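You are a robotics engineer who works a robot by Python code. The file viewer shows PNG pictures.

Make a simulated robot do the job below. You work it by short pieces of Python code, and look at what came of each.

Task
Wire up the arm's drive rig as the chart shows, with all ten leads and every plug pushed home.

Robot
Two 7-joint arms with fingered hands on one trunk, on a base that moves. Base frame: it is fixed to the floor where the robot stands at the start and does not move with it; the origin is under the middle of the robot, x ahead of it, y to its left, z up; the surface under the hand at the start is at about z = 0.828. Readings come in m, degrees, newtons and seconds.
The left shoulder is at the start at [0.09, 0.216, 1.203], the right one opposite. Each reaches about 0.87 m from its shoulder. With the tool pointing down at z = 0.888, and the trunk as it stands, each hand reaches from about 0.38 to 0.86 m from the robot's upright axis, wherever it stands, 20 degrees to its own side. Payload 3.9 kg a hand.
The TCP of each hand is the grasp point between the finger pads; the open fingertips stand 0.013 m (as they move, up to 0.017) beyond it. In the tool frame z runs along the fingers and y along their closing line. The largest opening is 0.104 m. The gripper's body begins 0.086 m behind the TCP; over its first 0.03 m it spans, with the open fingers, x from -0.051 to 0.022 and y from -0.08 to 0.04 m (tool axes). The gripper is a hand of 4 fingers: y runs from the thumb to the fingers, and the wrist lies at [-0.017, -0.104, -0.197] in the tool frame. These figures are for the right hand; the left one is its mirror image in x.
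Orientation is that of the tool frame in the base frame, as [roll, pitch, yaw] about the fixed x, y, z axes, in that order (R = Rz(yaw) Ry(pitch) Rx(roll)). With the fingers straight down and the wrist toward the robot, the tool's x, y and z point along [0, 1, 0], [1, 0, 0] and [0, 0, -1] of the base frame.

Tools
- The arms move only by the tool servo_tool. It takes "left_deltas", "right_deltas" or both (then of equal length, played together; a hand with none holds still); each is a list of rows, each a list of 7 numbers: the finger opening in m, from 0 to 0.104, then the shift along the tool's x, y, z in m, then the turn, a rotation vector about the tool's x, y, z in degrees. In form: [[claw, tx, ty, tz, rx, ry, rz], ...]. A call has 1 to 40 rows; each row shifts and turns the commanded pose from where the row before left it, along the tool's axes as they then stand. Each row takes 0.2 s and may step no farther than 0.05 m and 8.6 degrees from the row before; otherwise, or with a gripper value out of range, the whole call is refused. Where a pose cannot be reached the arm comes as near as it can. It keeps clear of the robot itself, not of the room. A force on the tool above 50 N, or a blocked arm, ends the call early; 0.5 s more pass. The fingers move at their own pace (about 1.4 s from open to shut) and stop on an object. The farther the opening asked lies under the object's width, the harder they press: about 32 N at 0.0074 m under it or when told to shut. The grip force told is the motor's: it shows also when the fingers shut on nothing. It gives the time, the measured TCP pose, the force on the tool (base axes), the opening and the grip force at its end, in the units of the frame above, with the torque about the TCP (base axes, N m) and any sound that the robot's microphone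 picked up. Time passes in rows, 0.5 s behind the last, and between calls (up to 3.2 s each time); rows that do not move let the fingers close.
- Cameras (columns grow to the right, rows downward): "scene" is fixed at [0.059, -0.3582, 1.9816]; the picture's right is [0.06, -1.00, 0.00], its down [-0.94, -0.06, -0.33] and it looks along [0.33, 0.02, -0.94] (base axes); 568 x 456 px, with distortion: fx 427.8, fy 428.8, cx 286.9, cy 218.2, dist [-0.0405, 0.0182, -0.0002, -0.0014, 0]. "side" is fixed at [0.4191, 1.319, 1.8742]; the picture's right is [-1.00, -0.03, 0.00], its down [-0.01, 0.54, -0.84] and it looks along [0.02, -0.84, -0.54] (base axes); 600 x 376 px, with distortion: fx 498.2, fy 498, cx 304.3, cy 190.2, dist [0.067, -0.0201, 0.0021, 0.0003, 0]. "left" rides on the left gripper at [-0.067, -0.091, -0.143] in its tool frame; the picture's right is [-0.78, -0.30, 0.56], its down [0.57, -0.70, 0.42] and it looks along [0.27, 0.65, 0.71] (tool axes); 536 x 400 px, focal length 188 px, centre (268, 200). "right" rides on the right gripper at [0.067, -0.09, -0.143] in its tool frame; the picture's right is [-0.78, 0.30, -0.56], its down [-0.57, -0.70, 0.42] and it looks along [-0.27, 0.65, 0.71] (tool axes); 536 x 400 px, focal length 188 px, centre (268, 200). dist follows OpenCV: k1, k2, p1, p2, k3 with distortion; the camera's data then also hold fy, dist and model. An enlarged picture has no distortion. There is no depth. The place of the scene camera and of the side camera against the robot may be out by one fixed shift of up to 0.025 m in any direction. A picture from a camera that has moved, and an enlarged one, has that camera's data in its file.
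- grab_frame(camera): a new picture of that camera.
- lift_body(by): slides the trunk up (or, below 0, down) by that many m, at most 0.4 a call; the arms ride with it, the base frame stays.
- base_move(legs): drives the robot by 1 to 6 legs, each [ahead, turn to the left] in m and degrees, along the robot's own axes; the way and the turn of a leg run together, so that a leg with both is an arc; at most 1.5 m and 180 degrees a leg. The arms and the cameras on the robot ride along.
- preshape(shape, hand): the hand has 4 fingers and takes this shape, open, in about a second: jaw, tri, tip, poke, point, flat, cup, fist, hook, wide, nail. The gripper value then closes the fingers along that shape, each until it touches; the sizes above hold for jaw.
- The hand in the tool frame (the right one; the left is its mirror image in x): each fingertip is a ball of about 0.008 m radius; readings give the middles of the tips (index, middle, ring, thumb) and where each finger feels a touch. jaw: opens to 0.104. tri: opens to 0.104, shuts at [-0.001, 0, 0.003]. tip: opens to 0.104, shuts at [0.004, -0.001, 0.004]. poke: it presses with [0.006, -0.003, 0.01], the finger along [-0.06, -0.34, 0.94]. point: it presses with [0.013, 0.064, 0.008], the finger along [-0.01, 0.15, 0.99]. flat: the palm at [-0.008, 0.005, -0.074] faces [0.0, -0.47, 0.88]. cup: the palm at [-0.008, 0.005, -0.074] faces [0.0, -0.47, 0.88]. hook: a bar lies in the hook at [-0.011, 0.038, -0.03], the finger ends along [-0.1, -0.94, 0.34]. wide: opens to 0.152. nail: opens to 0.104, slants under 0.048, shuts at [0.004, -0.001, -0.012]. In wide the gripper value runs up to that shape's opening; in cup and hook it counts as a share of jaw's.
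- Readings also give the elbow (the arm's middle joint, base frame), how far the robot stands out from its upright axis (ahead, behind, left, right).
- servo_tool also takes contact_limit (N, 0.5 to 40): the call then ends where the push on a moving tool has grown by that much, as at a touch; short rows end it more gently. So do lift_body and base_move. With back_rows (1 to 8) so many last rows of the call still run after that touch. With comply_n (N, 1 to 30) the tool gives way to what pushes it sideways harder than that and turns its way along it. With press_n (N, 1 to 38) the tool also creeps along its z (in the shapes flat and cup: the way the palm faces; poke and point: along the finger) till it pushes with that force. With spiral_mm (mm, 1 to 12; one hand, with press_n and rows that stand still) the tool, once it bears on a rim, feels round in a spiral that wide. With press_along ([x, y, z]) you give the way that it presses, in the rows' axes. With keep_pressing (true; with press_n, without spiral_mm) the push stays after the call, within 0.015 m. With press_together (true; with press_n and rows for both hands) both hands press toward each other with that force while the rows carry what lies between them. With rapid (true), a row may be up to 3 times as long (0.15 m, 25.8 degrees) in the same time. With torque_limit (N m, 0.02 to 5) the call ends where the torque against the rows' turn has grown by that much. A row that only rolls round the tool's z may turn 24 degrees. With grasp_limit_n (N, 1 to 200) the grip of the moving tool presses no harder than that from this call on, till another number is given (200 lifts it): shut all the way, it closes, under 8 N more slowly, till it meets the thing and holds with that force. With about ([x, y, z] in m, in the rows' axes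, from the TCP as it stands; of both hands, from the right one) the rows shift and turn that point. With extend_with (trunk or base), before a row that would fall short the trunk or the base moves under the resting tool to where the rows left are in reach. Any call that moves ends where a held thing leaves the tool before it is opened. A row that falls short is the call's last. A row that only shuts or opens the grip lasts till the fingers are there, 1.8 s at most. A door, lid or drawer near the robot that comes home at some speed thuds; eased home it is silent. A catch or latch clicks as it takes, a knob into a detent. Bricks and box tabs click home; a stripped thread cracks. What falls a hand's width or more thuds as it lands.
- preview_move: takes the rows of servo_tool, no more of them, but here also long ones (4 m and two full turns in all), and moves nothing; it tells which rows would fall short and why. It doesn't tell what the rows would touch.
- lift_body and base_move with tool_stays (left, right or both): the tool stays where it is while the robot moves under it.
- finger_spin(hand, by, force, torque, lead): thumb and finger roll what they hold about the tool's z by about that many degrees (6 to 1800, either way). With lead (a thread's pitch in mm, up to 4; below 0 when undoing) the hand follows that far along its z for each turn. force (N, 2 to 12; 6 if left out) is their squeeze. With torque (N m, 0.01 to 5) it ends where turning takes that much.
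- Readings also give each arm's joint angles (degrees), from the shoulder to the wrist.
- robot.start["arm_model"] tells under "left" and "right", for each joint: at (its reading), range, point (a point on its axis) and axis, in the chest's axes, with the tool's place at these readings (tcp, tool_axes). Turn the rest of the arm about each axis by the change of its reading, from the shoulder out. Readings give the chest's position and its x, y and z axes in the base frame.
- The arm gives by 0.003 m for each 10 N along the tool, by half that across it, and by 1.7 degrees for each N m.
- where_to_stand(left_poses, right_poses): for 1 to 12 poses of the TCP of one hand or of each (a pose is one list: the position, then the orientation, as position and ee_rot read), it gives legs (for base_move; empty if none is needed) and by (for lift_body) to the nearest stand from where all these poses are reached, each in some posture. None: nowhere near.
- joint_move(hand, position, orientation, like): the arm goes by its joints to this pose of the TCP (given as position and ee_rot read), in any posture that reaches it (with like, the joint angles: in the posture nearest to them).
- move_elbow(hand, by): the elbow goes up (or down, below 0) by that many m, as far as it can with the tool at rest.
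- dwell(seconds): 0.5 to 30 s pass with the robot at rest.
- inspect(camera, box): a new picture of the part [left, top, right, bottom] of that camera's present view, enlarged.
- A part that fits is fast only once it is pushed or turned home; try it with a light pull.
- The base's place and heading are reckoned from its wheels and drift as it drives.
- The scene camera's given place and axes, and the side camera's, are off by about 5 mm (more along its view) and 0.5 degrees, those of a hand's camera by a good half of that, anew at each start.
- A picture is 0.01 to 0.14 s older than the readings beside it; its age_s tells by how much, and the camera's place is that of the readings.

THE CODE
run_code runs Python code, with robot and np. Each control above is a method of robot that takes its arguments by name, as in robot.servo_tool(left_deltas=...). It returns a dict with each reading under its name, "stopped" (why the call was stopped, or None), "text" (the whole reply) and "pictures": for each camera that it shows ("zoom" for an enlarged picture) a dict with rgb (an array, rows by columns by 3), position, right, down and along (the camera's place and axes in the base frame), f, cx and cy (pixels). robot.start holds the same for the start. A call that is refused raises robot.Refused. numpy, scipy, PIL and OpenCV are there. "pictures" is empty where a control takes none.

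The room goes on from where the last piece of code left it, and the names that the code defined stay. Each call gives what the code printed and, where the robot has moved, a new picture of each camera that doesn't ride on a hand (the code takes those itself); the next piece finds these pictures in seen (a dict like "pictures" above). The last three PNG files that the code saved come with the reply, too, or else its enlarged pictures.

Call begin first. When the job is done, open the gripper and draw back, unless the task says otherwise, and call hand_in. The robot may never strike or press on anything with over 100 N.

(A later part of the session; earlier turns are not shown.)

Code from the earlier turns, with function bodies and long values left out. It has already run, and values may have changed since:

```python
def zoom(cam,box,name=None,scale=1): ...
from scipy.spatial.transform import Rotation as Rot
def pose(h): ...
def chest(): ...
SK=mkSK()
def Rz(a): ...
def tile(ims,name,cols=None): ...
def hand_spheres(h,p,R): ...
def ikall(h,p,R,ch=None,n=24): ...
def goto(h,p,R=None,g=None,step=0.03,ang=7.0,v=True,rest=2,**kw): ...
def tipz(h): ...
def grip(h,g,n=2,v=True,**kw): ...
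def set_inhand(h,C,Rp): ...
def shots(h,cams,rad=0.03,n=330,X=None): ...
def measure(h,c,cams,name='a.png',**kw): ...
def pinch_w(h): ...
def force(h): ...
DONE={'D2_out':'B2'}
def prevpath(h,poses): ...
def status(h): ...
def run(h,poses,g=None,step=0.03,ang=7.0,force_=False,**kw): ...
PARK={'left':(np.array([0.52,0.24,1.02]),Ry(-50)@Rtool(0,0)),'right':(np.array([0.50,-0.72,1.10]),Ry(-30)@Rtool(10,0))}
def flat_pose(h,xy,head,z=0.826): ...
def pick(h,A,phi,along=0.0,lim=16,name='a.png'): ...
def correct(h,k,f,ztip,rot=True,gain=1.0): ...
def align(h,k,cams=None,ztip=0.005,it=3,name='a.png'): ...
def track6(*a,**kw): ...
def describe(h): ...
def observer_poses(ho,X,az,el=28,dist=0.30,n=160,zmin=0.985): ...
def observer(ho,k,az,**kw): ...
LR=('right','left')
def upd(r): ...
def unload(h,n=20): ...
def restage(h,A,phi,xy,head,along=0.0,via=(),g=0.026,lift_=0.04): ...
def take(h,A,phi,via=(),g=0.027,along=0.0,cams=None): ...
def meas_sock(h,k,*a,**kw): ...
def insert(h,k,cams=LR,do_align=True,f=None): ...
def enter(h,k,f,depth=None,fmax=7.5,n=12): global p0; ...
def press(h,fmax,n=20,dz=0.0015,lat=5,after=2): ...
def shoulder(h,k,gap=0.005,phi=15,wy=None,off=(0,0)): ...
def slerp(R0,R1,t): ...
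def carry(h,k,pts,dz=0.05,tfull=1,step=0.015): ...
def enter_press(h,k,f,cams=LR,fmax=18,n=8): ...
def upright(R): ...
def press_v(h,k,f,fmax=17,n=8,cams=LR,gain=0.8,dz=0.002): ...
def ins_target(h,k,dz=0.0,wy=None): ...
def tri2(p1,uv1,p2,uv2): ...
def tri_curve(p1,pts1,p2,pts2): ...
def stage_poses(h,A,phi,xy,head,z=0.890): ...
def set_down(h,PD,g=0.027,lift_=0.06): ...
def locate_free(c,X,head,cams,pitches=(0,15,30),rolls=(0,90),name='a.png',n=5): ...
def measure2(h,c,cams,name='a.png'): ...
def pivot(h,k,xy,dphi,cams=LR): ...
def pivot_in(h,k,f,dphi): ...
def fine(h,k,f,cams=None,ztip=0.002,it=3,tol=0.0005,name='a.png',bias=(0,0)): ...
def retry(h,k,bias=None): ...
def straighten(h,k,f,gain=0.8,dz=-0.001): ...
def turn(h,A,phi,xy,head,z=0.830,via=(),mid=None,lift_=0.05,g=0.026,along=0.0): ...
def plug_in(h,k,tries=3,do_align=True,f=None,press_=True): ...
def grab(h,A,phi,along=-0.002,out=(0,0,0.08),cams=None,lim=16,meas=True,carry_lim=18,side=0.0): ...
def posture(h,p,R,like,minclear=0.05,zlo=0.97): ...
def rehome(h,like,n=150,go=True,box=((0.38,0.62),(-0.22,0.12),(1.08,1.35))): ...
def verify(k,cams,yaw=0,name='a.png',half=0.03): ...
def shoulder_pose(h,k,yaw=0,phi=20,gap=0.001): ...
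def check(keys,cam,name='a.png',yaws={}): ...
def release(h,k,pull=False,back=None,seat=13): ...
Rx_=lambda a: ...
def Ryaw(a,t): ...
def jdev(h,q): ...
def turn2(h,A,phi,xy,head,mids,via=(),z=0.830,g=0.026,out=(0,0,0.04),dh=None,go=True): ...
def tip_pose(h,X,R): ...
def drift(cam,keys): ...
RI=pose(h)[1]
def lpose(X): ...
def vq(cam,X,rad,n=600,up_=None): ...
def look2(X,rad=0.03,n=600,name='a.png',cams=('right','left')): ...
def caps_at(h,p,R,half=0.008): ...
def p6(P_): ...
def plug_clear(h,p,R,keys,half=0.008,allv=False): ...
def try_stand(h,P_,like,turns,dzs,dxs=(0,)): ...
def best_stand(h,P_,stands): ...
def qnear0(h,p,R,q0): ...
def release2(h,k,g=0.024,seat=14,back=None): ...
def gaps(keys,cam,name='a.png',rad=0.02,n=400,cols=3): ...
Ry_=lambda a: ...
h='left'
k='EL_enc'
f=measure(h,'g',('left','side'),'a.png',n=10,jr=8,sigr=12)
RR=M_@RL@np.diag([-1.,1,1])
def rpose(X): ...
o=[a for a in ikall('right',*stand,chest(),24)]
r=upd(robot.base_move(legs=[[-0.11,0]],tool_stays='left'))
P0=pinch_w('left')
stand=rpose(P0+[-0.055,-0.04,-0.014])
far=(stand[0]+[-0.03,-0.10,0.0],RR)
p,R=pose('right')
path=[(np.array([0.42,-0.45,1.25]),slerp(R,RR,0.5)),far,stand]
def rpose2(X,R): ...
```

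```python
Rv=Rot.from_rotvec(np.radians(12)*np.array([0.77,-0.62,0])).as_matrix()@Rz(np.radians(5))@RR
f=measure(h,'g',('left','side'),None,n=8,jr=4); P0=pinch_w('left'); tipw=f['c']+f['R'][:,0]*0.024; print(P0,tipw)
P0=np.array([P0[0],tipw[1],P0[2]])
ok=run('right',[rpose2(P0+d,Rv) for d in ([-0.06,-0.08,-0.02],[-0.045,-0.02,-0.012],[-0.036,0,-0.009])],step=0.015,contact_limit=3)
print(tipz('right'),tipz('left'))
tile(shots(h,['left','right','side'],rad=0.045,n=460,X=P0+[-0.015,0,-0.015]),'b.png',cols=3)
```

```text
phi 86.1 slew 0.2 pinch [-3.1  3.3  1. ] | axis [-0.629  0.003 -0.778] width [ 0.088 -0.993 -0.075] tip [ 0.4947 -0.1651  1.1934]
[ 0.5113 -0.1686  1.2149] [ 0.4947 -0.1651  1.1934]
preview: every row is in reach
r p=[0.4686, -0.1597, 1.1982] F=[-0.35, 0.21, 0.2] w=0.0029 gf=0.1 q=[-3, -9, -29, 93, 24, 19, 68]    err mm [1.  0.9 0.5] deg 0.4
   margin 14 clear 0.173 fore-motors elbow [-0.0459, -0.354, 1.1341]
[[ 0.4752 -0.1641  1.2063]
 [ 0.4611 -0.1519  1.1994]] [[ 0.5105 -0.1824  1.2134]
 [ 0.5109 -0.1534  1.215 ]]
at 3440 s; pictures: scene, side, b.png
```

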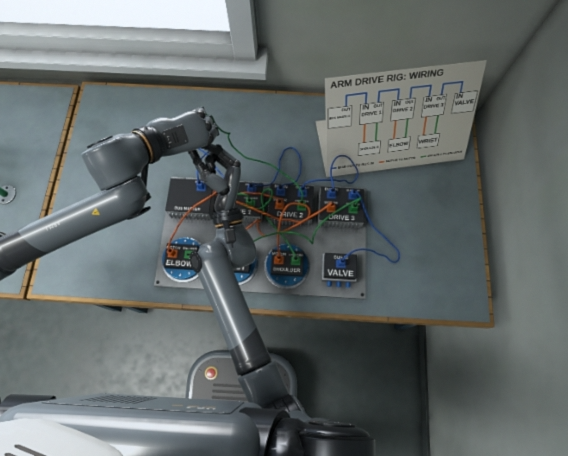

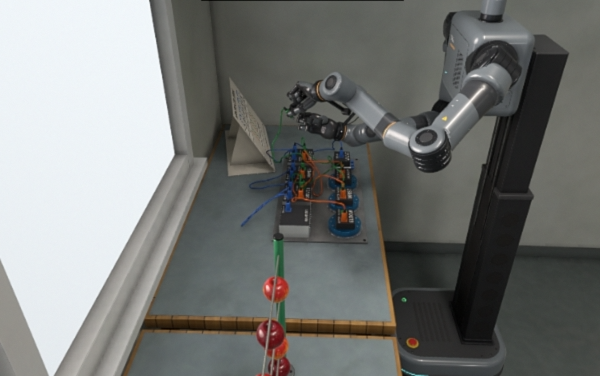

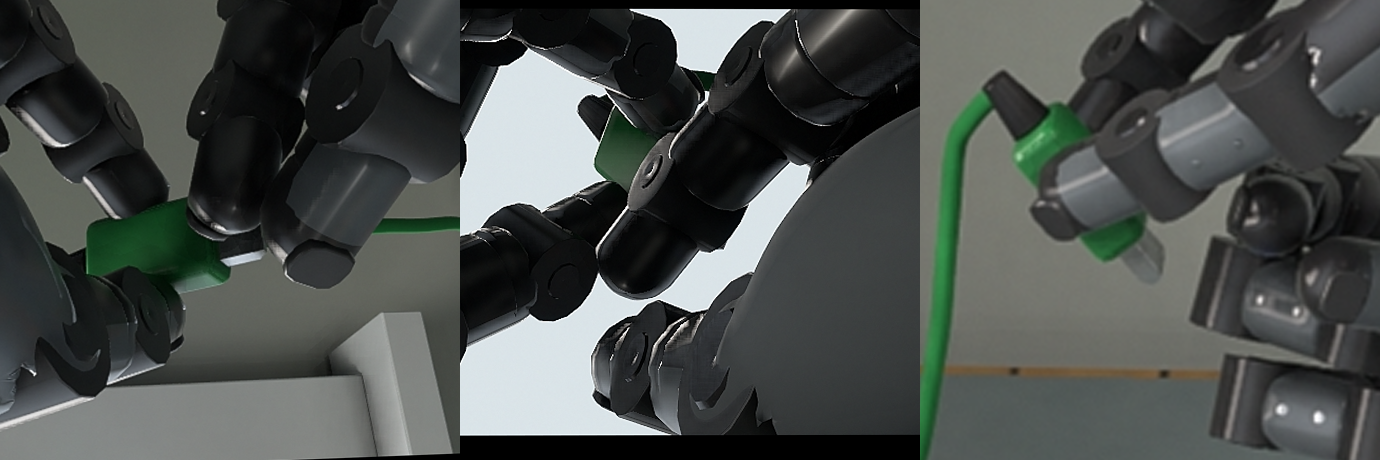

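```python
def ballat(al,r=0.026):
    a=np.radians(al); return P0+r*np.array([-np.sin(a),0,-np.cos(a)])+0.0095*np.array([-np.cos(a),0,np.sin(a)])
for al in (44,34,24,14,4,-5):
    r=goto('right',*rpose2(ballat(al),Rv),step=0.003,contact_limit=3.5,v=False); print(al,r['stopped'],force('left'),np.round(tipz('right')[0]-ballat(al),4))
    if r['stopped']: break
tile(shots(h,['left','right','side'],rad=0.045,n=460,X=P0+[-0.005,0,-0.015]),'b.png',cols=3)
r=goto('right',*rpose2(P0+[-0.035,-0.045,-0.035],Rv),step=0.008,v=False)
set_inhand(h,pinch_w(h)+[0.002,0.002,-0.004],Rot.from_euler('y',-38,degrees=True).as_matrix()@f['R'])
f=measure(h,'g',('left','right','side'),'a.png',n=14,jr=8,sigr=15)
```

```text
44 None [-0.37  0.3  -0.29] [-0.0006  0.0005 -0.0019]
34 None [ 0.26 -0.02 -0.8 ] [-0.0006 -0.0009 -0.0008]
24 None [ 1.16  0.23 -0.69] [-0.0013  0.0013  0.0017]
14 None [ 2.36 -0.11 -0.03] [-0.0031 -0.0001  0.0006]
4 None [ 3.38 -0.32  0.19] [-0.0006  0.0014 -0.0005]
-5 None [ 3.81 -0.23  1.09] [-0.0007  0.001  -0.0014]
phi 73.4 slew -1.5 pinch [-3.1  2.8  2.3] | axis [-0.442  0.03  -0.896] width [ 0.015 -0.999 -0.04 ] tip [ 0.5014 -0.1673  1.1898]
at 3449 s; pictures: scene, side, b.png, a.png
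```

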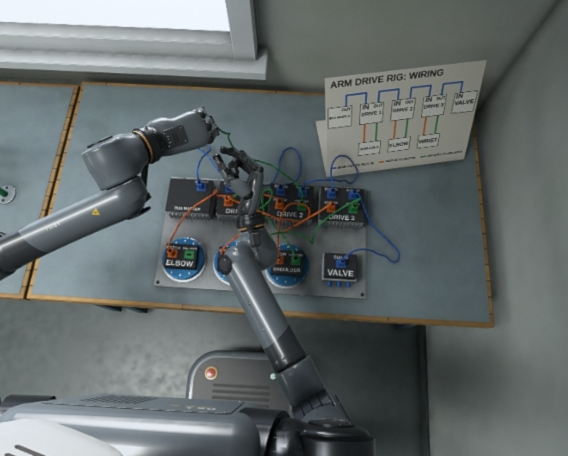

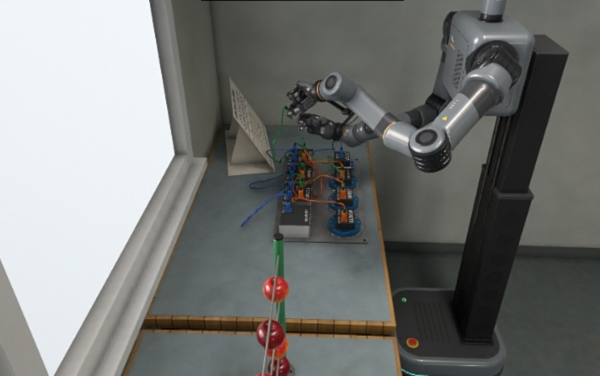

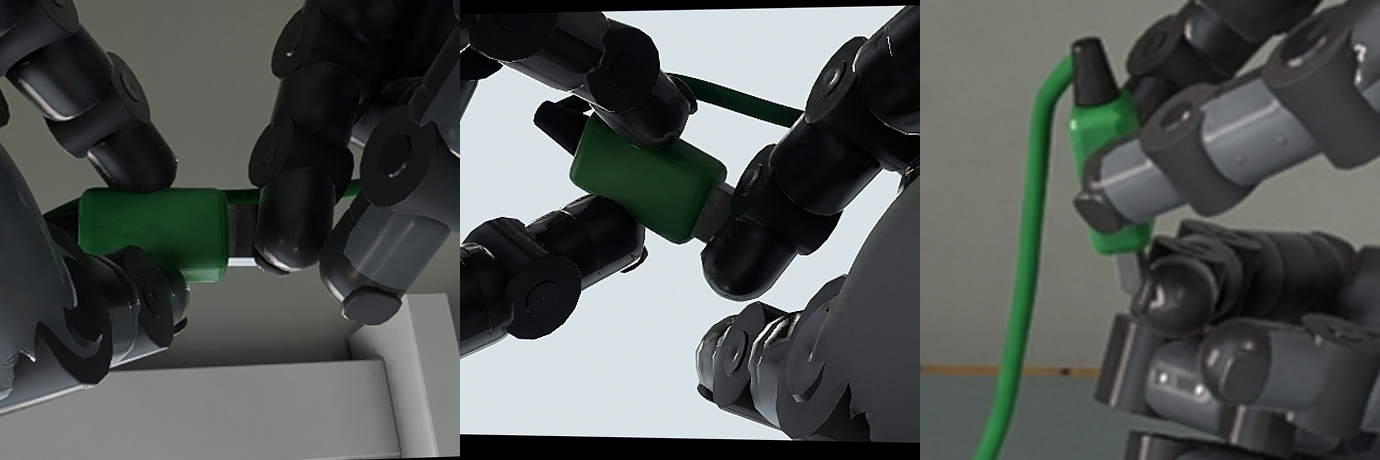

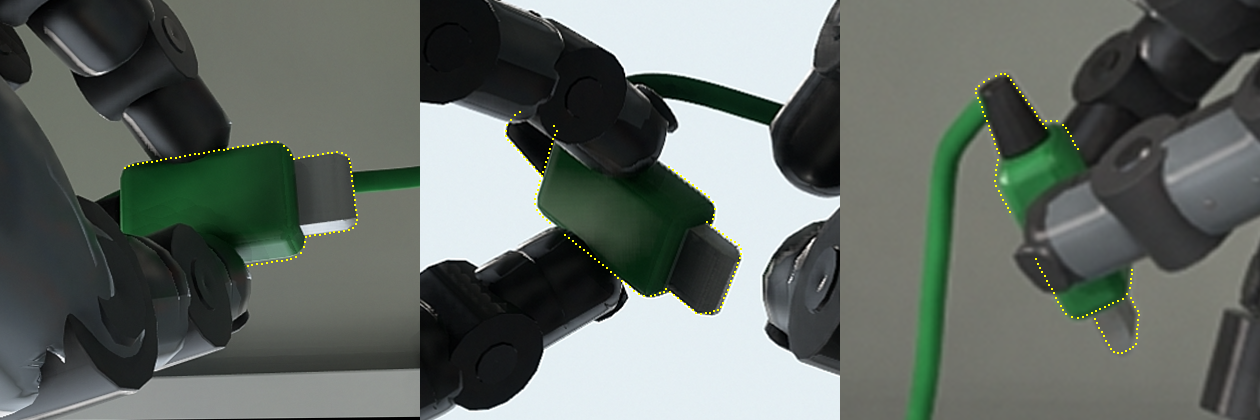

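```python
r=grip('left',0.0,n=2,grasp_limit_n=6)
f=measure(h,'g',('left','right','side'),None,n=8,jr=4); P0=pinch_w('left'); tipw=f['c']+f['R'][:,0]*0.024; P0=np.array([P0[0],tipw[1]+0.0005,P0[2]])
goto('right',*rpose2(ballat(45)+[-0.006,-0.008,0],Rv),step=0.008,v=False)
for al in (34,20,8,-4,-13):
    r=goto('right',*rpose2(ballat(al,0.025),Rv),step=0.003,contact_limit=3.5,v=False); print(al,r['stopped'],force('left'))
    if r['stopped']: break
tile(shots(h,['left','right','side'],rad=0.045,n=460,X=P0+[-0.005,0,-0.015]),'b.png',cols=3)
r=goto('right',*rpose2(P0+[-0.035,-0.045,-0.035],Rv),step=0.008,v=False)
set_inhand(h,pinch_w(h)+[0.002,0.002,-0.004],Rot.from_euler('y',-22,degrees=True).as_matrix()@f['R'])
f=measure(h,'g',('left','right','side'),'a.png',n=14,jr=8,sigr=15)
r=grip('left',0.0,n=1,grasp_limit_n=15)
```

```text
l p=[0.5114, -0.1703, 1.2204] F=[-0.04, 0.06, 0.03] w=0.0141 gf=6.3 q=[40, 49, -50, 115, 28, -37, -12]   [' [[-0.0073, 0.0078, 0.0034], -, -, [-0.0035, -0.0101, 0.0029]]']
phi 74.7 slew 6.0 pinch [-4.2  3.4  2.1] | axis [-0.461 -0.101 -0.882] width [ 0.048 -0.995  0.089] tip [ 0.5001 -0.1704  1.1889]
34 None [-0.26  0.21 -0.45]
20 None [ 0.25 -0.46 -0.52]
8 None [ 0.85 -0.23  0.05]
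-4 None [ 1.15 -0.63  0.18]
-13 None [ 1.2  -0.29 -0.05]
phi 57.7 slew -1.5 pinch [-2.3  3.2  1.9] | axis [-0.183  0.026 -0.983] width [-0.101 -0.995 -0.007] tip [ 0.5089 -0.1671  1.1887]
l p=[0.5114, -0.1703, 1.2204] F=[0.14, 0.29, -0.08] w=0.014 gf=15.1 q=[40, 49, -50, 115, 28, -37, -12]   [' [[-0.007, 0.0084, 0.0027], -, -, [-0.0013, -0.0089, 0.0029]]']
at 3461 s; pictures: scene, side, b.png, a.png
```

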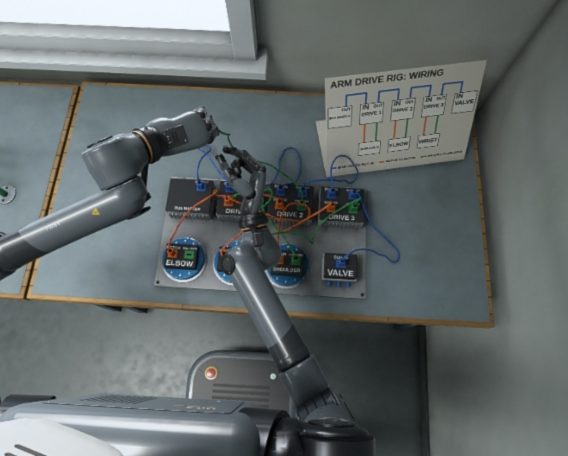

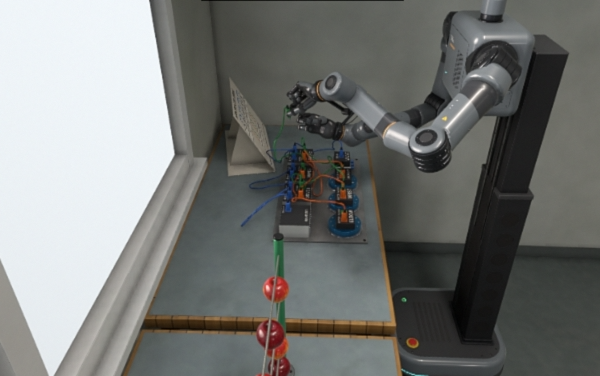

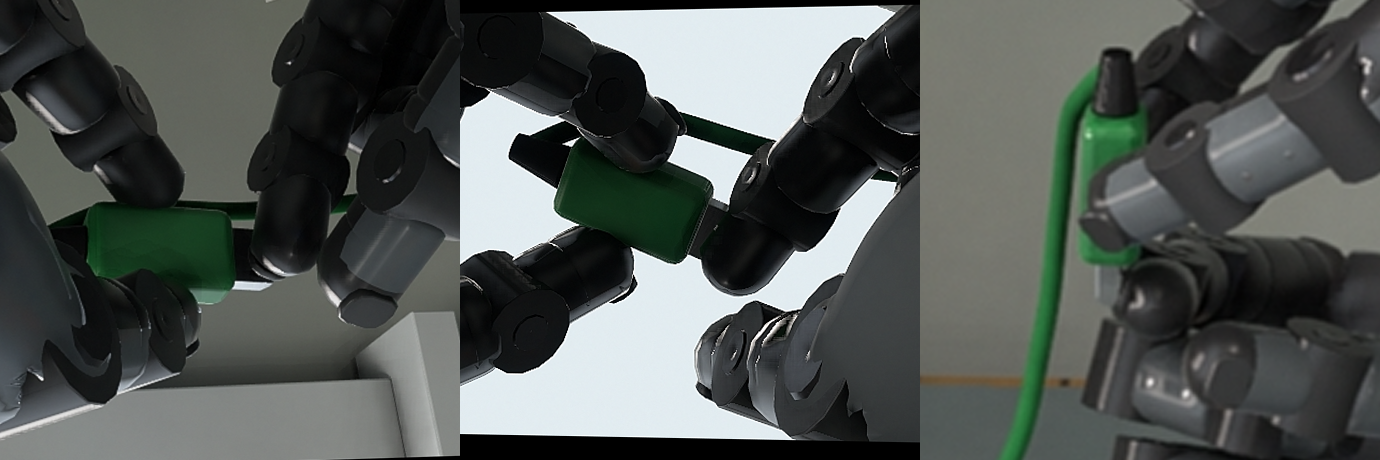

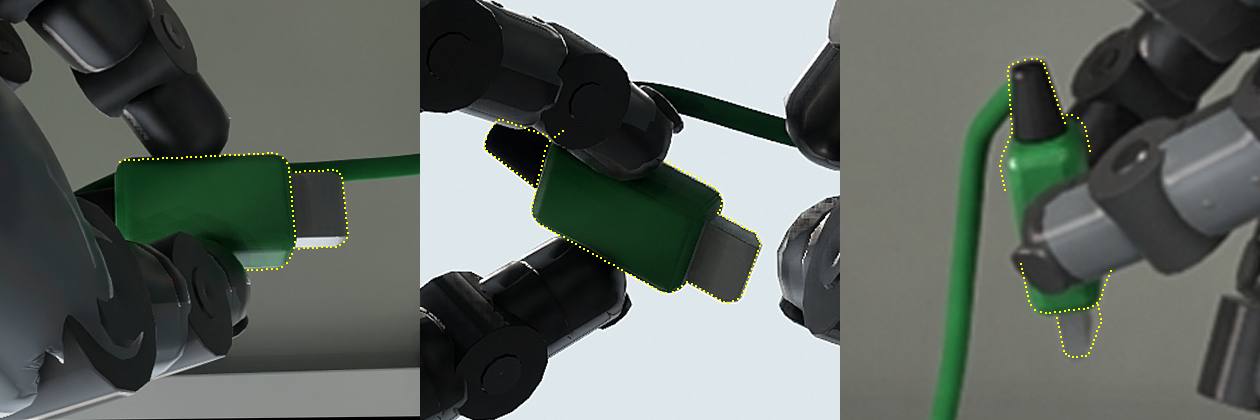

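```python
r=grip('left',0.0,n=2,grasp_limit_n=6,v=False)
goto('right',*rpose2(ballat(25)+[-0.006,-0.008,0],Rv),step=0.008,v=False)
for al in (12,-2,-14,-22,-28):
    r=goto('right',*rpose2(ballat(al,0.025),Rv),step=0.003,contact_limit=3.5,v=False); print(al,r['stopped'],force('left'))
    if r['stopped']: break
r=goto('right',*rpose2(P0+[-0.015,-0.015,-0.032],Rv),step=0.006,v=False,rest=0)
r=goto('right',*rpose2(P0+[-0.035,-0.045,-0.035],Rv),step=0.008,v=False)
r=grip('left',0.0,n=1,grasp_limit_n=15,v=False)
set_inhand(h,pinch_w(h)+[0.002,0.002,-0.004],Rot.from_euler('y',-11,degrees=True).as_matrix()@f['R'])
f=measure(h,'g',('left','right','side'),'a.png',n=14,jr=8,sigr=15)
P_=ins_target(h,k); print(plug_clear(h,*P_,['EL_mot','WR_mot'],half=0.01,allv=True),[(np.round(s[0],3),s[2]) for s in hand_spheres(h,*P_)])
```

```text
12 None [-0.37  0.37 -0.16]
-2 None [ 0.21 -0.12 -0.36]
-14 None [ 0.66 -0.22  0.08]
-22 None [ 0.89 -0.08  0.06]
-28 None [ 0.94 -0.12  0.27]
phi 40.8 slew -7.9 pinch [-1.9  3.4  4.1] | axis [ 0.11   0.135 -0.985] width [-0.255 -0.954 -0.159] tip [ 0.519  -0.1653  1.1902]
[(0.0113, 't2', 'EL_mot'), (0.0136, 't1', 'EL_mot'), (0.0171, 't2', 'EL_mot boot')] [(array([ 0.207, -0.035,  0.998]), 'wrist'), (array([ 0.146, -0.058,  0.939]), 'cam'), (array([ 0.246, -0.075,  0.983]), 'palm'), (array([ 0.276, -0.108,  0.981]), 'palm')]
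at 3473 s; pictures: scene, side, a.png
```

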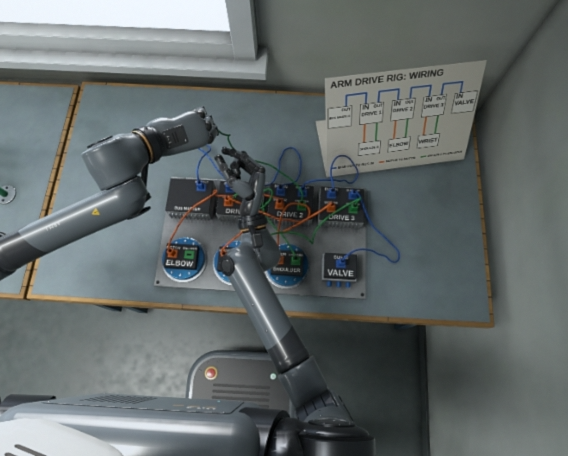

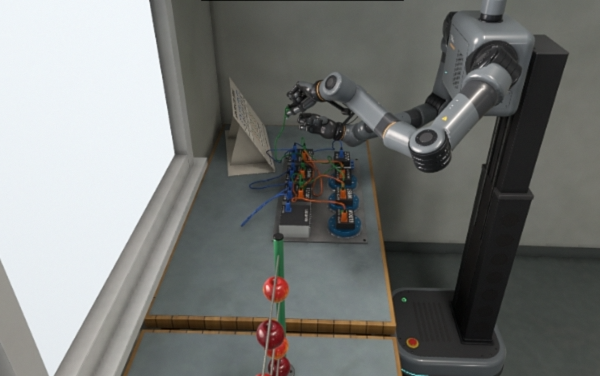

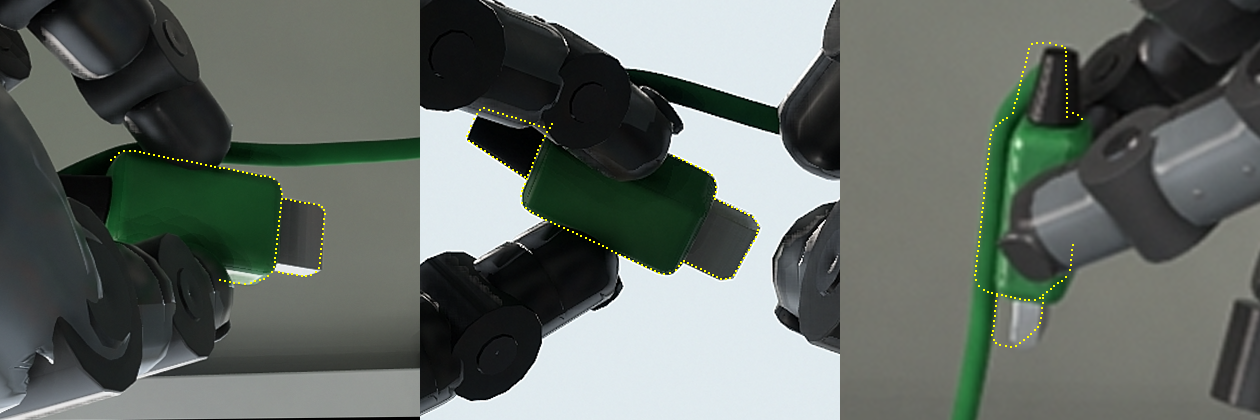

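```python
p,R=pose('right'); ok=run('right',[(p+[-0.04,-0.10,0.0],R),(np.array([0.36,-0.50,1.22]),slerp(R,RI,0.6))],g=0.02)
I=ins_target(h,k,0.12); p,R=pose(h)
ok=ok and run(h,[(np.array([0.47,-0.14,1.24]),R),(np.array([0.40,-0.12,1.23]),slerp(R,I[1],0.5))],step=0.015)
print(force(h))
tile(shots(h,['left','side','scene'],rad=0.22,n=460,X=np.array([0.45,-0.25,1.06])),'b.png',cols=3)
```

```text
preview: every row is in reach
r p=[0.3594, -0.4987, 1.2181] F=[-0.34, 0.09, 0.48] w=0.019 gf=0.1 q=[-28, 77, -4, 111, 14, 39, 57]    err mm [-0.6  1.3 -1.9] deg 0.2
   margin 32 clear 0.189 upper-rwall elbow [-0.1061, -0.6979, 1.356]
preview: every row is in reach
l p=[0.4006, -0.1221, 1.2297] F=[0.16, 0.0, -0.4] w=0.0101 gf=15.1 q=[19, 59, -41, 138, 15, -45, 1]   [' [[-0.0061, 0.0067, 0.0044], -, -, [-0.0008, -0.0103, 0.0031]]'] err mm [ 0.6 -2.1 -0.3] deg 0.2
   margin 5 clear 0.365 cam-motors elbow [0.0523, 0.2624, 1.2765]
[ 0.16  0.   -0.4 ]
at 3482 s; pictures: scene, side, b.png
```

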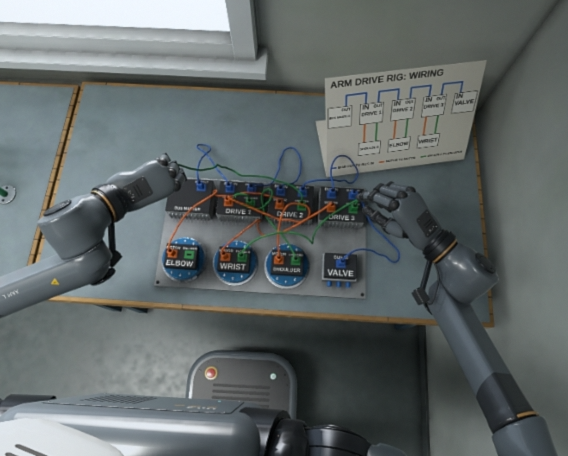

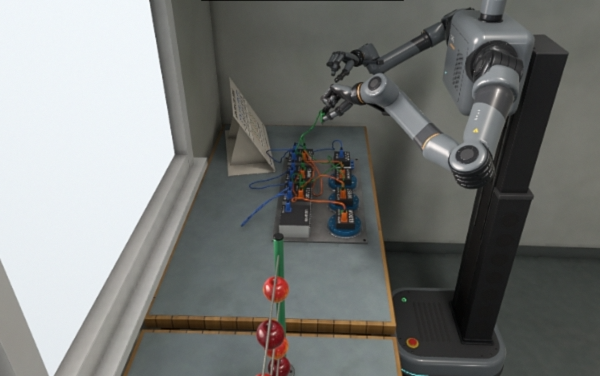

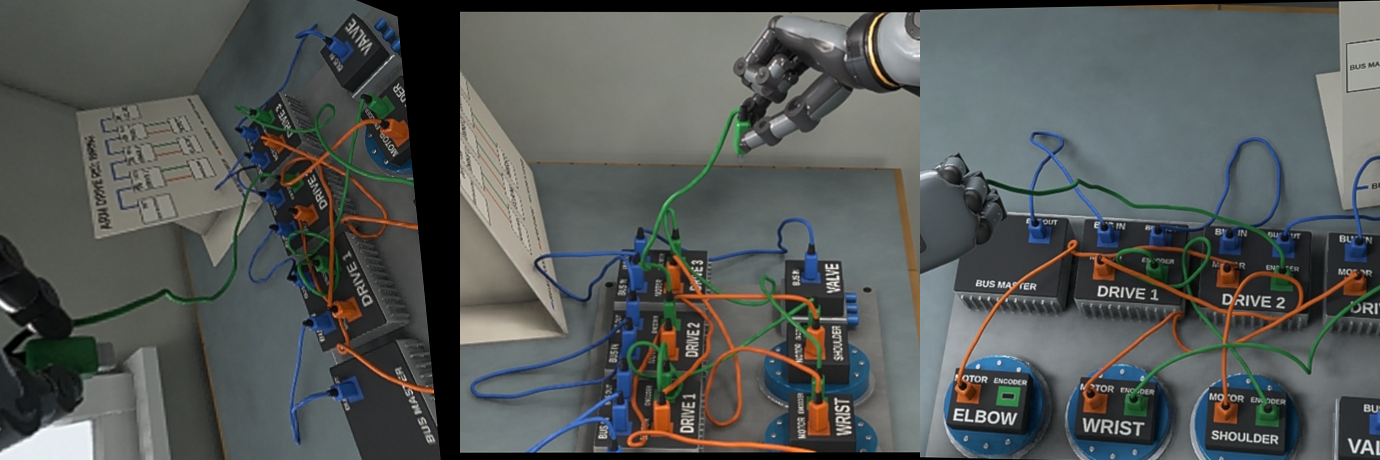

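```python
I=ins_target(h,k,0.05)
ok=run(h,[(np.array([0.335,-0.085,1.13]),I[1]),(np.array([0.305,-0.085,1.03]),I[1]),(I[0]+[-0.005,-0.003,0],I[1])],step=0.015)
print(force(h)); f=measure(h,'g',('left',),'a.png',n=10,jr=8,sigr=12)
tile(shots(h,['left','side','scene'],rad=0.2,n=460,X=np.array([0.40,-0.2,0.95])),'b.png',cols=3)
for az,el in ((-60,38),(-80,40),(-105,36),(-120,32)):
    o=observer_poses('right',SK[k]+[0,0,0.012],az,el=el,zmin=1.02); print(az,[(np.round(a[1],3),np.round(a[3])) for a in o[:2]])
```

```text
preview: every row is in reach
l p=[0.3147, -0.0969, 0.9496] F=[0.0, -0.47, -0.61] w=0.0101 gf=14.7 q=[-21, 28, -38, 107, -28, -8, 0]   [' [[-0.0058, 0.0068, 0.0038], -, -, [-0.0014, -0.009, 0.003]]'] err mm [-0.1 -0.9 -0.5] deg 0.4
   margin 37 clear 0.121 palm-motors elbow [-0.141, 0.1467, 1.1675]
[ 0.   -0.47 -0.61]
phi 41.0 slew -0.9 pinch [-3.5  2.7  3.7] | axis [ 0.022 -0.119 -0.993] width [ 0.111 -0.986  0.121] tip [ 0.3185 -0.0986  0.9168]
-60 [(array([ 0.493, -0.115,  1.068]), array([ 50.,  28., -69.,  55., -29.,  48.,  16.])), (array([ 0.516, -0.124,  1.056]), array([ 53.,  24., -72.,  46., -21.,  50.,  27.]))]
-80 [(array([ 0.456, -0.155,  1.062]), array([ 42.,  37., -69.,  69., -17.,  40.,  40.])), (array([ 0.453, -0.154,  1.058]), array([ 43.,  37., -70.,  69., -18.,  41.,  41.]))]
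-105 [(array([ 0.405, -0.205,  1.053]), array([ 15.,  40., -54.,  88.,   5.,  31.,  40.])), (array([ 0.4  , -0.199,  1.053]), array([ 16.,  41., -55.,  88.,   2.,  31.,  39.]))]
-120 [(array([ 0.353, -0.208,  1.066]), array([ -3.,  37., -45., 102.,  -3.,  26.,  18.])), (array([ 0.34 , -0.191,  1.069]), array([  2.,  39., -49., 100.,  -4.,  30.,  21.]))]
at 3487 s; pictures: scene, side, a.png, b.png
```

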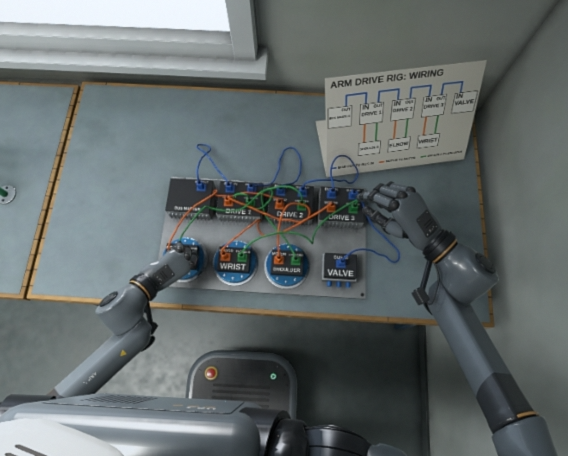

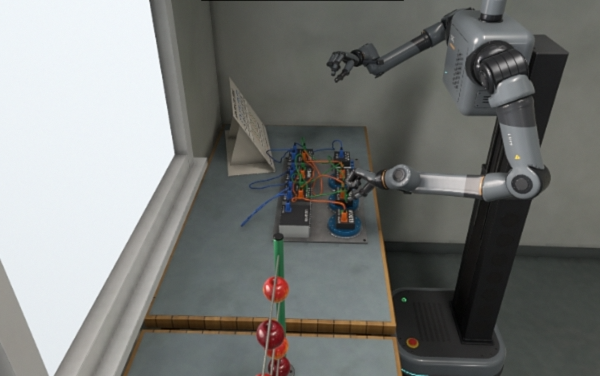

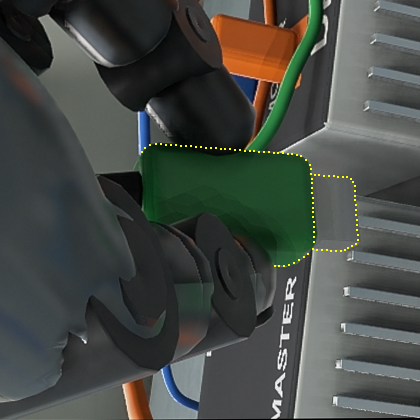

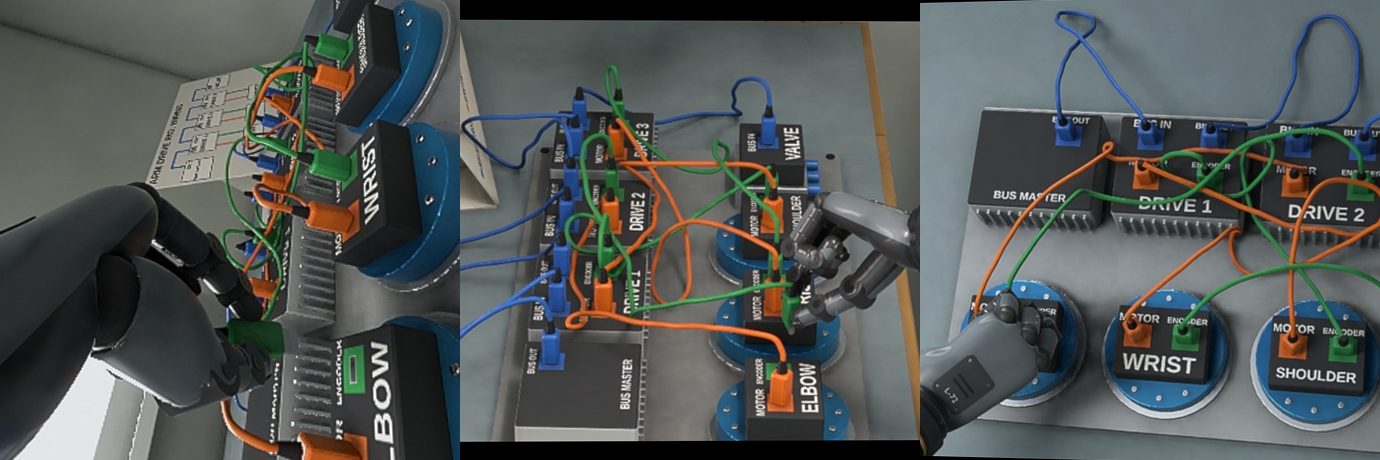

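```python
o=observer_poses('right',SK[k]+[0,0,0.012],-66,el=37,zmin=1.02); _,po,Ro,qo=o[0]; print(po,np.round(qo))
p,R=pose('right')
ok=run('right',[(np.array([0.45,-0.33,1.2]),slerp(R,Ro,0.6)),(po+[0,-0.05,0.06],Ro),(po,Ro)],step=0.04)
f=measure(h,'g',('left','right'),'b.png',n=12,jr=6,sigr=10)
P_=ins_target(h,k); print(plug_clear(h,*P_,['EL_mot','WR_mot'],half=0.01,allv=True),[(np.round(s[0],3),s[2]) for s in hand_spheres(h,*P_)])
look2(SK[k]+[0,0,0.03],0.06,cams=('left','right'))
```

```text
[ 0.5099 -0.1451  1.0517] [ 48.  30. -70.  56. -22.  42.  28.]
preview: every row is in reach
r p=[0.5103, -0.1451, 1.0495] F=[0.18, 0.33, -0.52] w=0.019 gf=0.1 q=[46, 29, -66, 55, -27, 42, 29]    err mm [ 0.4 -0.  -2.2] deg 0.4
   margin 52 clear 0.169 cam-drives elbow [0.1804, -0.5034, 1.2509]
phi 41.9 slew -2.8 pinch [-3.9  1.1  6.1] | axis [-0.002 -0.09  -0.996] width [ 0.276 -0.957  0.086] tip [ 0.32   -0.098   0.9161]
[(0.0026, 't2', 'EL_mot'), (0.0053, 't1', 'EL_mot'), (0.008, 't2', 'EL_mot boot')] [(array([ 0.224, -0.013,  1.005]), 'wrist'), (array([ 0.16 , -0.012,  0.945]), 'cam'), (array([ 0.251, -0.06 ,  0.987]), 'palm'), (array([ 0.27 , -0.1  ,  0.981]), 'palm')]
at 3492 s; pictures: scene, side, b.png, a.png
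```

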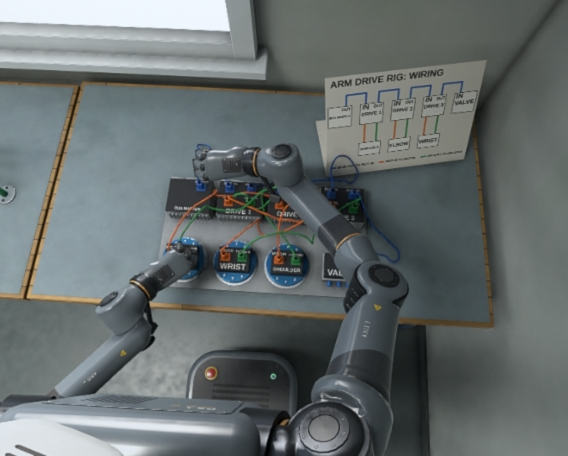

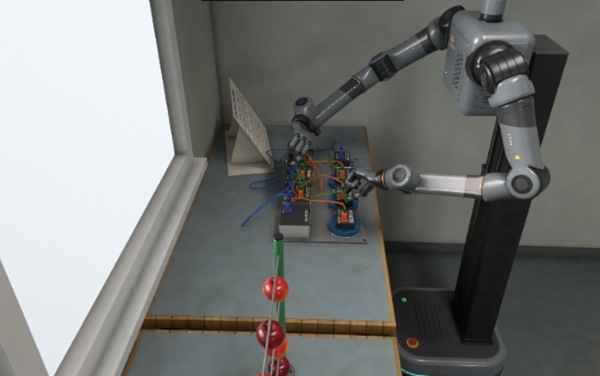

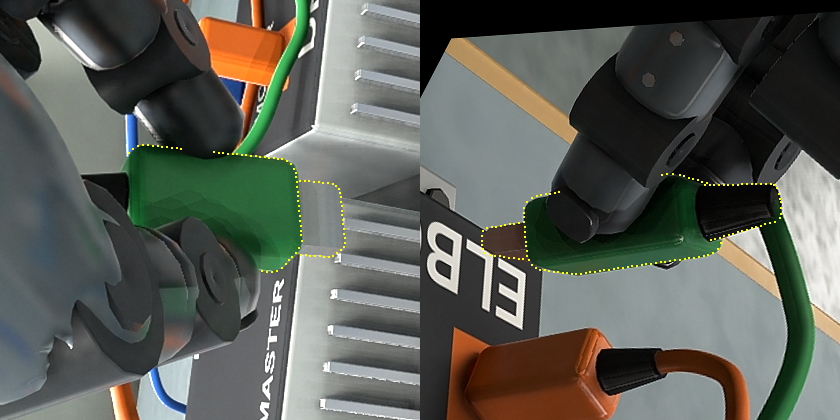

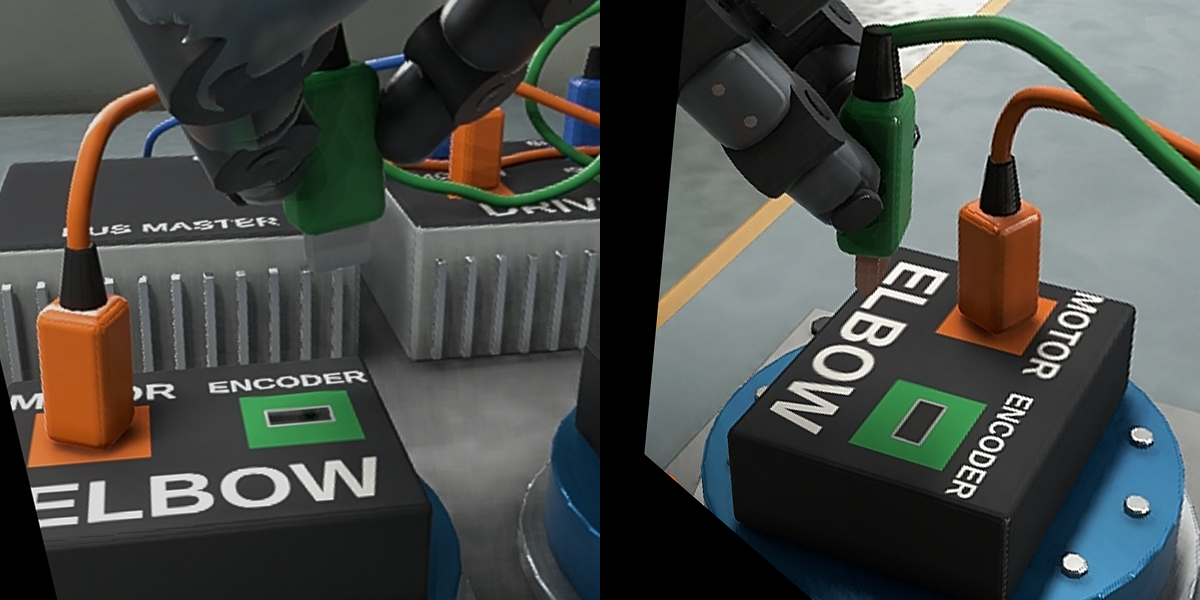

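```python
I=ins_target(h,k,0.04); goto(h,*I,step=0.006,ang=4,contact_limit=3,v=False)
f=align(h,k,LR,it=4,name='a.png'); print(force(h))
f=fine(h,k,f,LR,it=4,bias=(0,-0.0002),name='b.png'); print(force(h),tipz(h))
```

```text
phi 41.9 slew -0.5 pinch [-1.4  2.6  3.2]  | tip [-3.8 -0.4 11.3] tilt [-0.2 -2.4] yaw err 0.6 gap 20.3 sc 134 
phi 41.4 slew 0.2 pinch [-3.3  2.1  1.8]  | tip [-1.4 -0.3  4.7] tilt [ 0.4 -0.8] yaw err 0.1 gap 13.7 sc 132 
phi 41.4 slew 0.4 pinch [-1.7  2.9  3.3]  | tip [-0.5 -0.3  5.5] tilt [ 0.4 -0.9] yaw err 0.5 gap 14.5 sc 131 
[-0.37  0.19  0.32]
phi 41.6 slew -0.1 pinch [-2.   2.1  2.6]  | tip [-0.  -0.1  1.4] tilt [ 0.2 -0.4] yaw err 0.1 gap 10.4 sc 129 
[-0.14 -0.31  0.28] [[ 0.3209 -0.1072  0.9086]
 [ 0.3222 -0.0783  0.909 ]]
at 3498 s; pictures: scene, side, a.png, b.png
```

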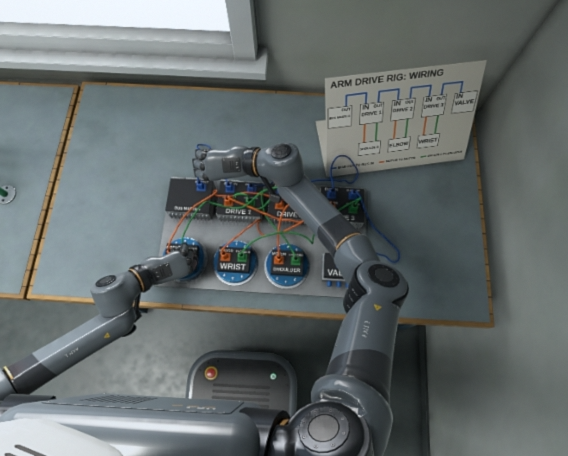

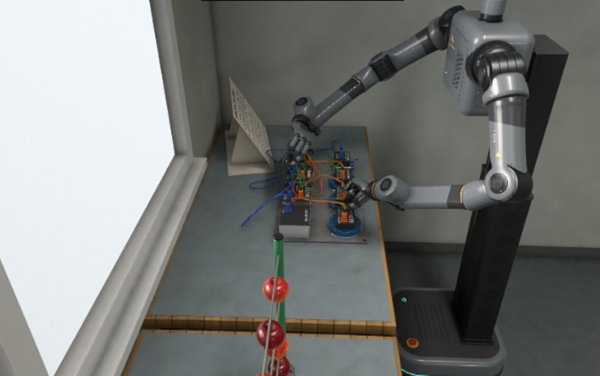

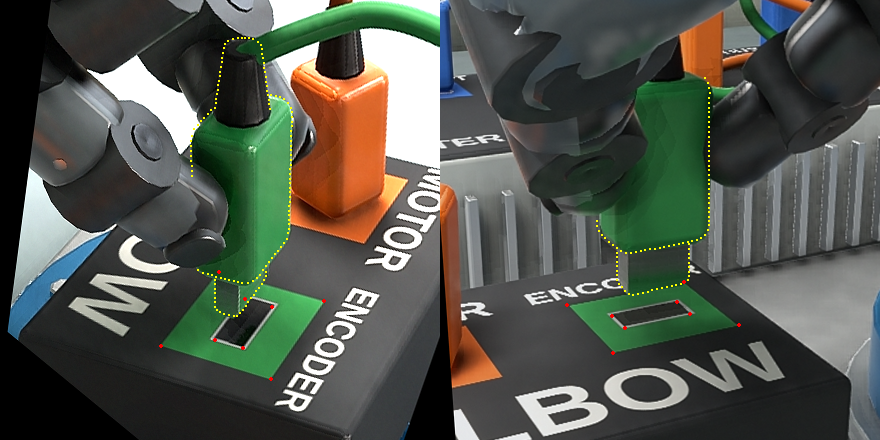

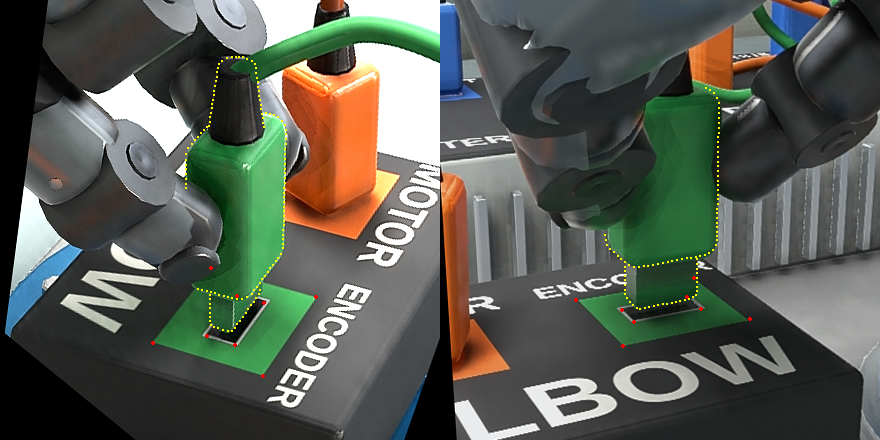

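```python
f,ok=plug_in(h,k,do_align=False,f=f); print(ok,force(h))
```

```text
enter 0.1:0.1(-0,0)t0 -0.3:1.1(1,-0)t0 -2.4:1.9(1,-0)t-1 -2.5:2.9(1,1)t-1 -3.3:4.7(1,1)t-1 -4.9:6.0(1,1)t-1
phi 40.7 slew -0.2 pinch [-1.2  2.2  3.4]  | tip [ 0.   0.3 -2.9] tilt [ 1.4 -0.6] yaw err 0.4 gap 6.0 sc 89 
  d [ 0.5 -0.2 -2. ] F [-1.5 -0.6  8.1] phi 42.1 slew -1.8 pinch [-1.9  2.2  2.6]  | tip [-0.1  0.5 -3.7] tilt [-0.   1.4] yaw err -0.0 gap 5.3 sc 89 
  d [-0.   0.6 -2. ] F [-2.2 -1.4 10.1] phi 42.4 slew -2.2 pinch [-1.8  3.2  1.2]  | tip [-0.2  0.6 -4.1] tilt [-0.3  1.5] yaw err -0.5 gap 4.9 sc 85 
  d [-0.1  0.6 -2. ] F [-1.9 -1.8 12.8] phi 40.1 slew -1.3 pinch [-4.4  5.   1.7]  | tip [-1.2  1.6 -6.9] tilt [2.1 0.4] yaw err 0.6 gap 2.1 sc 81 
   SOUND 3506.2 ['heard: snap']
  d [ 0.9  0.2 -2. ] F [-2.7 -1.5  9.9] phi 42.1 slew -2.5 pinch [-1.7  1.9  3.3]  | tip [-0.   0.9 -8.8] tilt [0.1 1.8] yaw err -0.3 gap 0.2 sc 67 
True [-2.46 -1.13  9.55]
at 3507 s; pictures: scene, side, b.png
```

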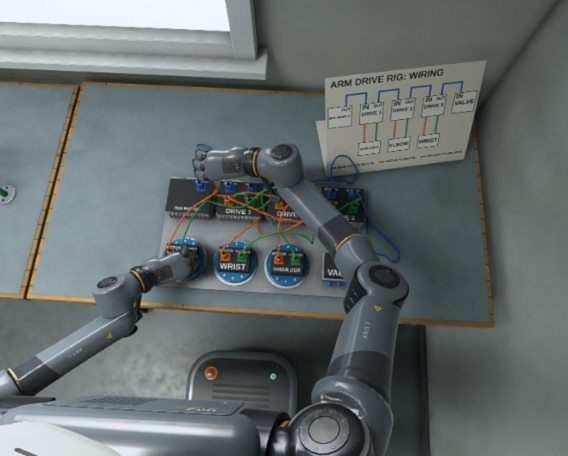

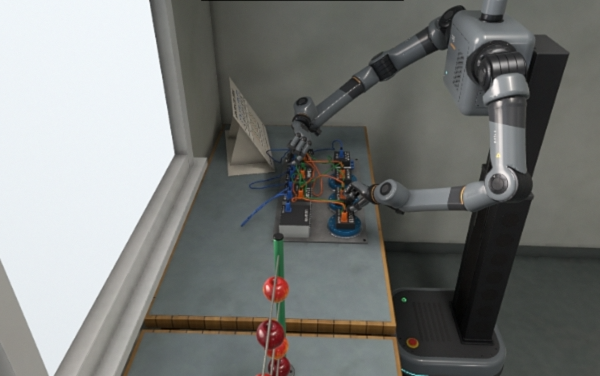

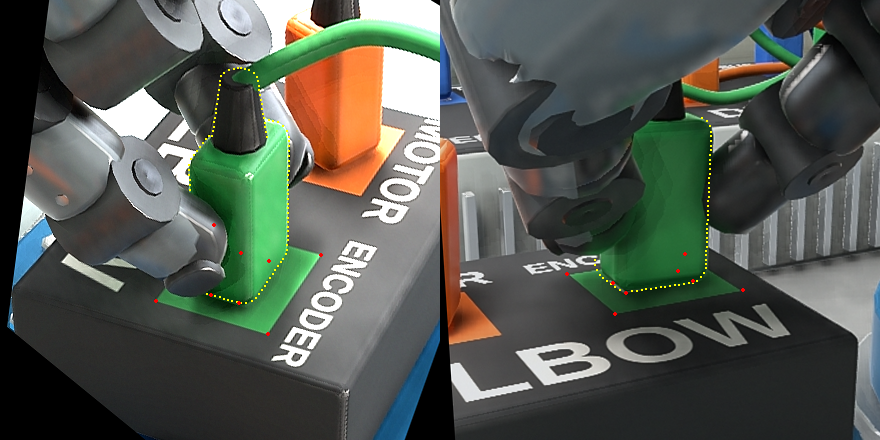

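```python
print(release2(h,k,g=0.023,seat=14,back=np.array([0.0,0.02,0.08])))
print(check(['EL_enc','EL_mot'],'right','a.png',yaws={'EL_mot':-25}))
print(sorted(DONE),len(DONE))
```

```text
press 0.5:13(-2,-1) 0.1:16(-3,-0)
done: 20 None
True
EL_enc ['right'] offset mm [ 0.3 -0.1  0.7] tilt [ 0.4 -1.1] score 77
EL_mot ['right'] offset mm [-0.3 -0.4  0.5] tilt [0.7 1.6] score 51
{'EL_enc': np.float64(0.6870577529485417), 'EL_mot': np.float64(0.5250678061846786)}
['D1_enc', 'D1_in', 'D1_mot', 'D1_out', 'D2_enc', 'D2_in', 'D2_mot', 'D2_out', 'D3_enc', 'D3_in', 'D3_mot', 'D3_out', 'EL_enc', 'EL_mot', 'M_out', 'SH_enc', 'SH_mot', 'V_in', 'WR_enc', 'WR_mot'] 20
at 3521 s; pictures: scene, side, a.png
```

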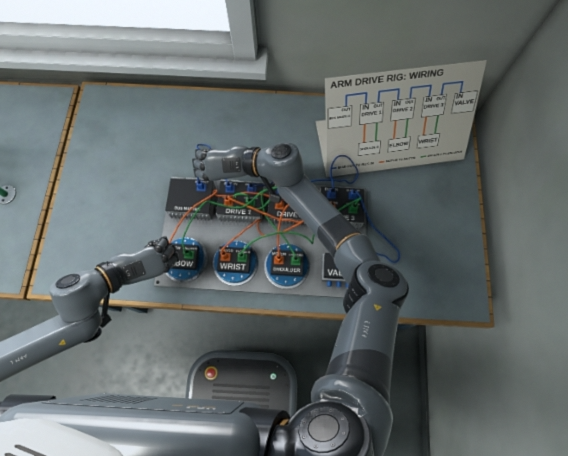

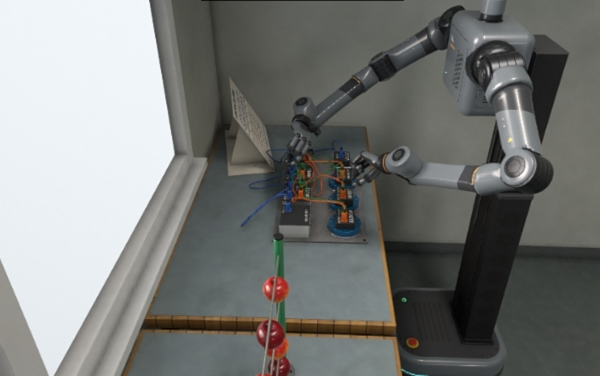

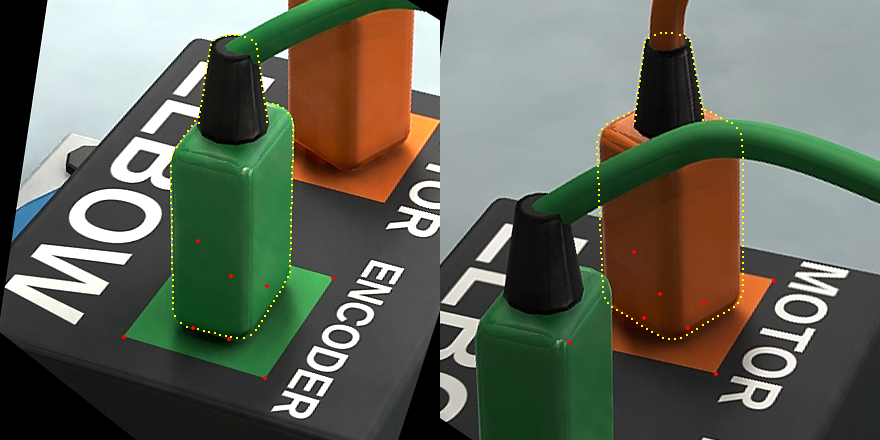

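```python
p,R=pose('left'); run('left',[(p+[0,0.05,0.08],R),(np.array([0.36,0.22,1.18]),slerp(R,PARK['left'][1],0.6))],g=0.03)
p,R=pose('right'); run('right',[(p+[0,-0.05,0.12],R),(np.array([0.42,-0.45,1.25]),slerp(R,RI,0.6)),(np.array([0.30,-0.72,1.22]),slerp(R,RI,0.9))],g=0.03)
z=zoom('scene',[315,55,490,190],'a.png',2)
z=zoom('scene',[145,135,405,305],'b.png',2)
z=zoom('side',[225,130,385,250],'c.png',2)
```

```text
preview: every row is in reach
l p=[0.3611, 0.2195, 1.1825] F=[-0.04, 0.41, 0.01] w=0.0294 gf=0.0 q=[-42, 63, 10, 117, 7, 15, 28]    err mm [ 1.1 -0.5  2.5] deg 0.2
   margin 24 clear 0.246 palm-pole elbow [-0.1766, 0.2781, 1.3288]
preview: every row is in reach
r p=[0.2984, -0.7202, 1.2223] F=[0.02, -0.14, -0.36] w=0.0285 gf=0.1 q=[-51, 76, 28, 89, -18, 60, 32]    err mm [-1.6 -0.2  2.3] deg 0.4
   margin 15 clear 0.067 fore-rwall elbow [-0.1596, -0.6918, 1.3944]
at 3531 s; pictures: scene, side, a.png, b.png, c.png
```

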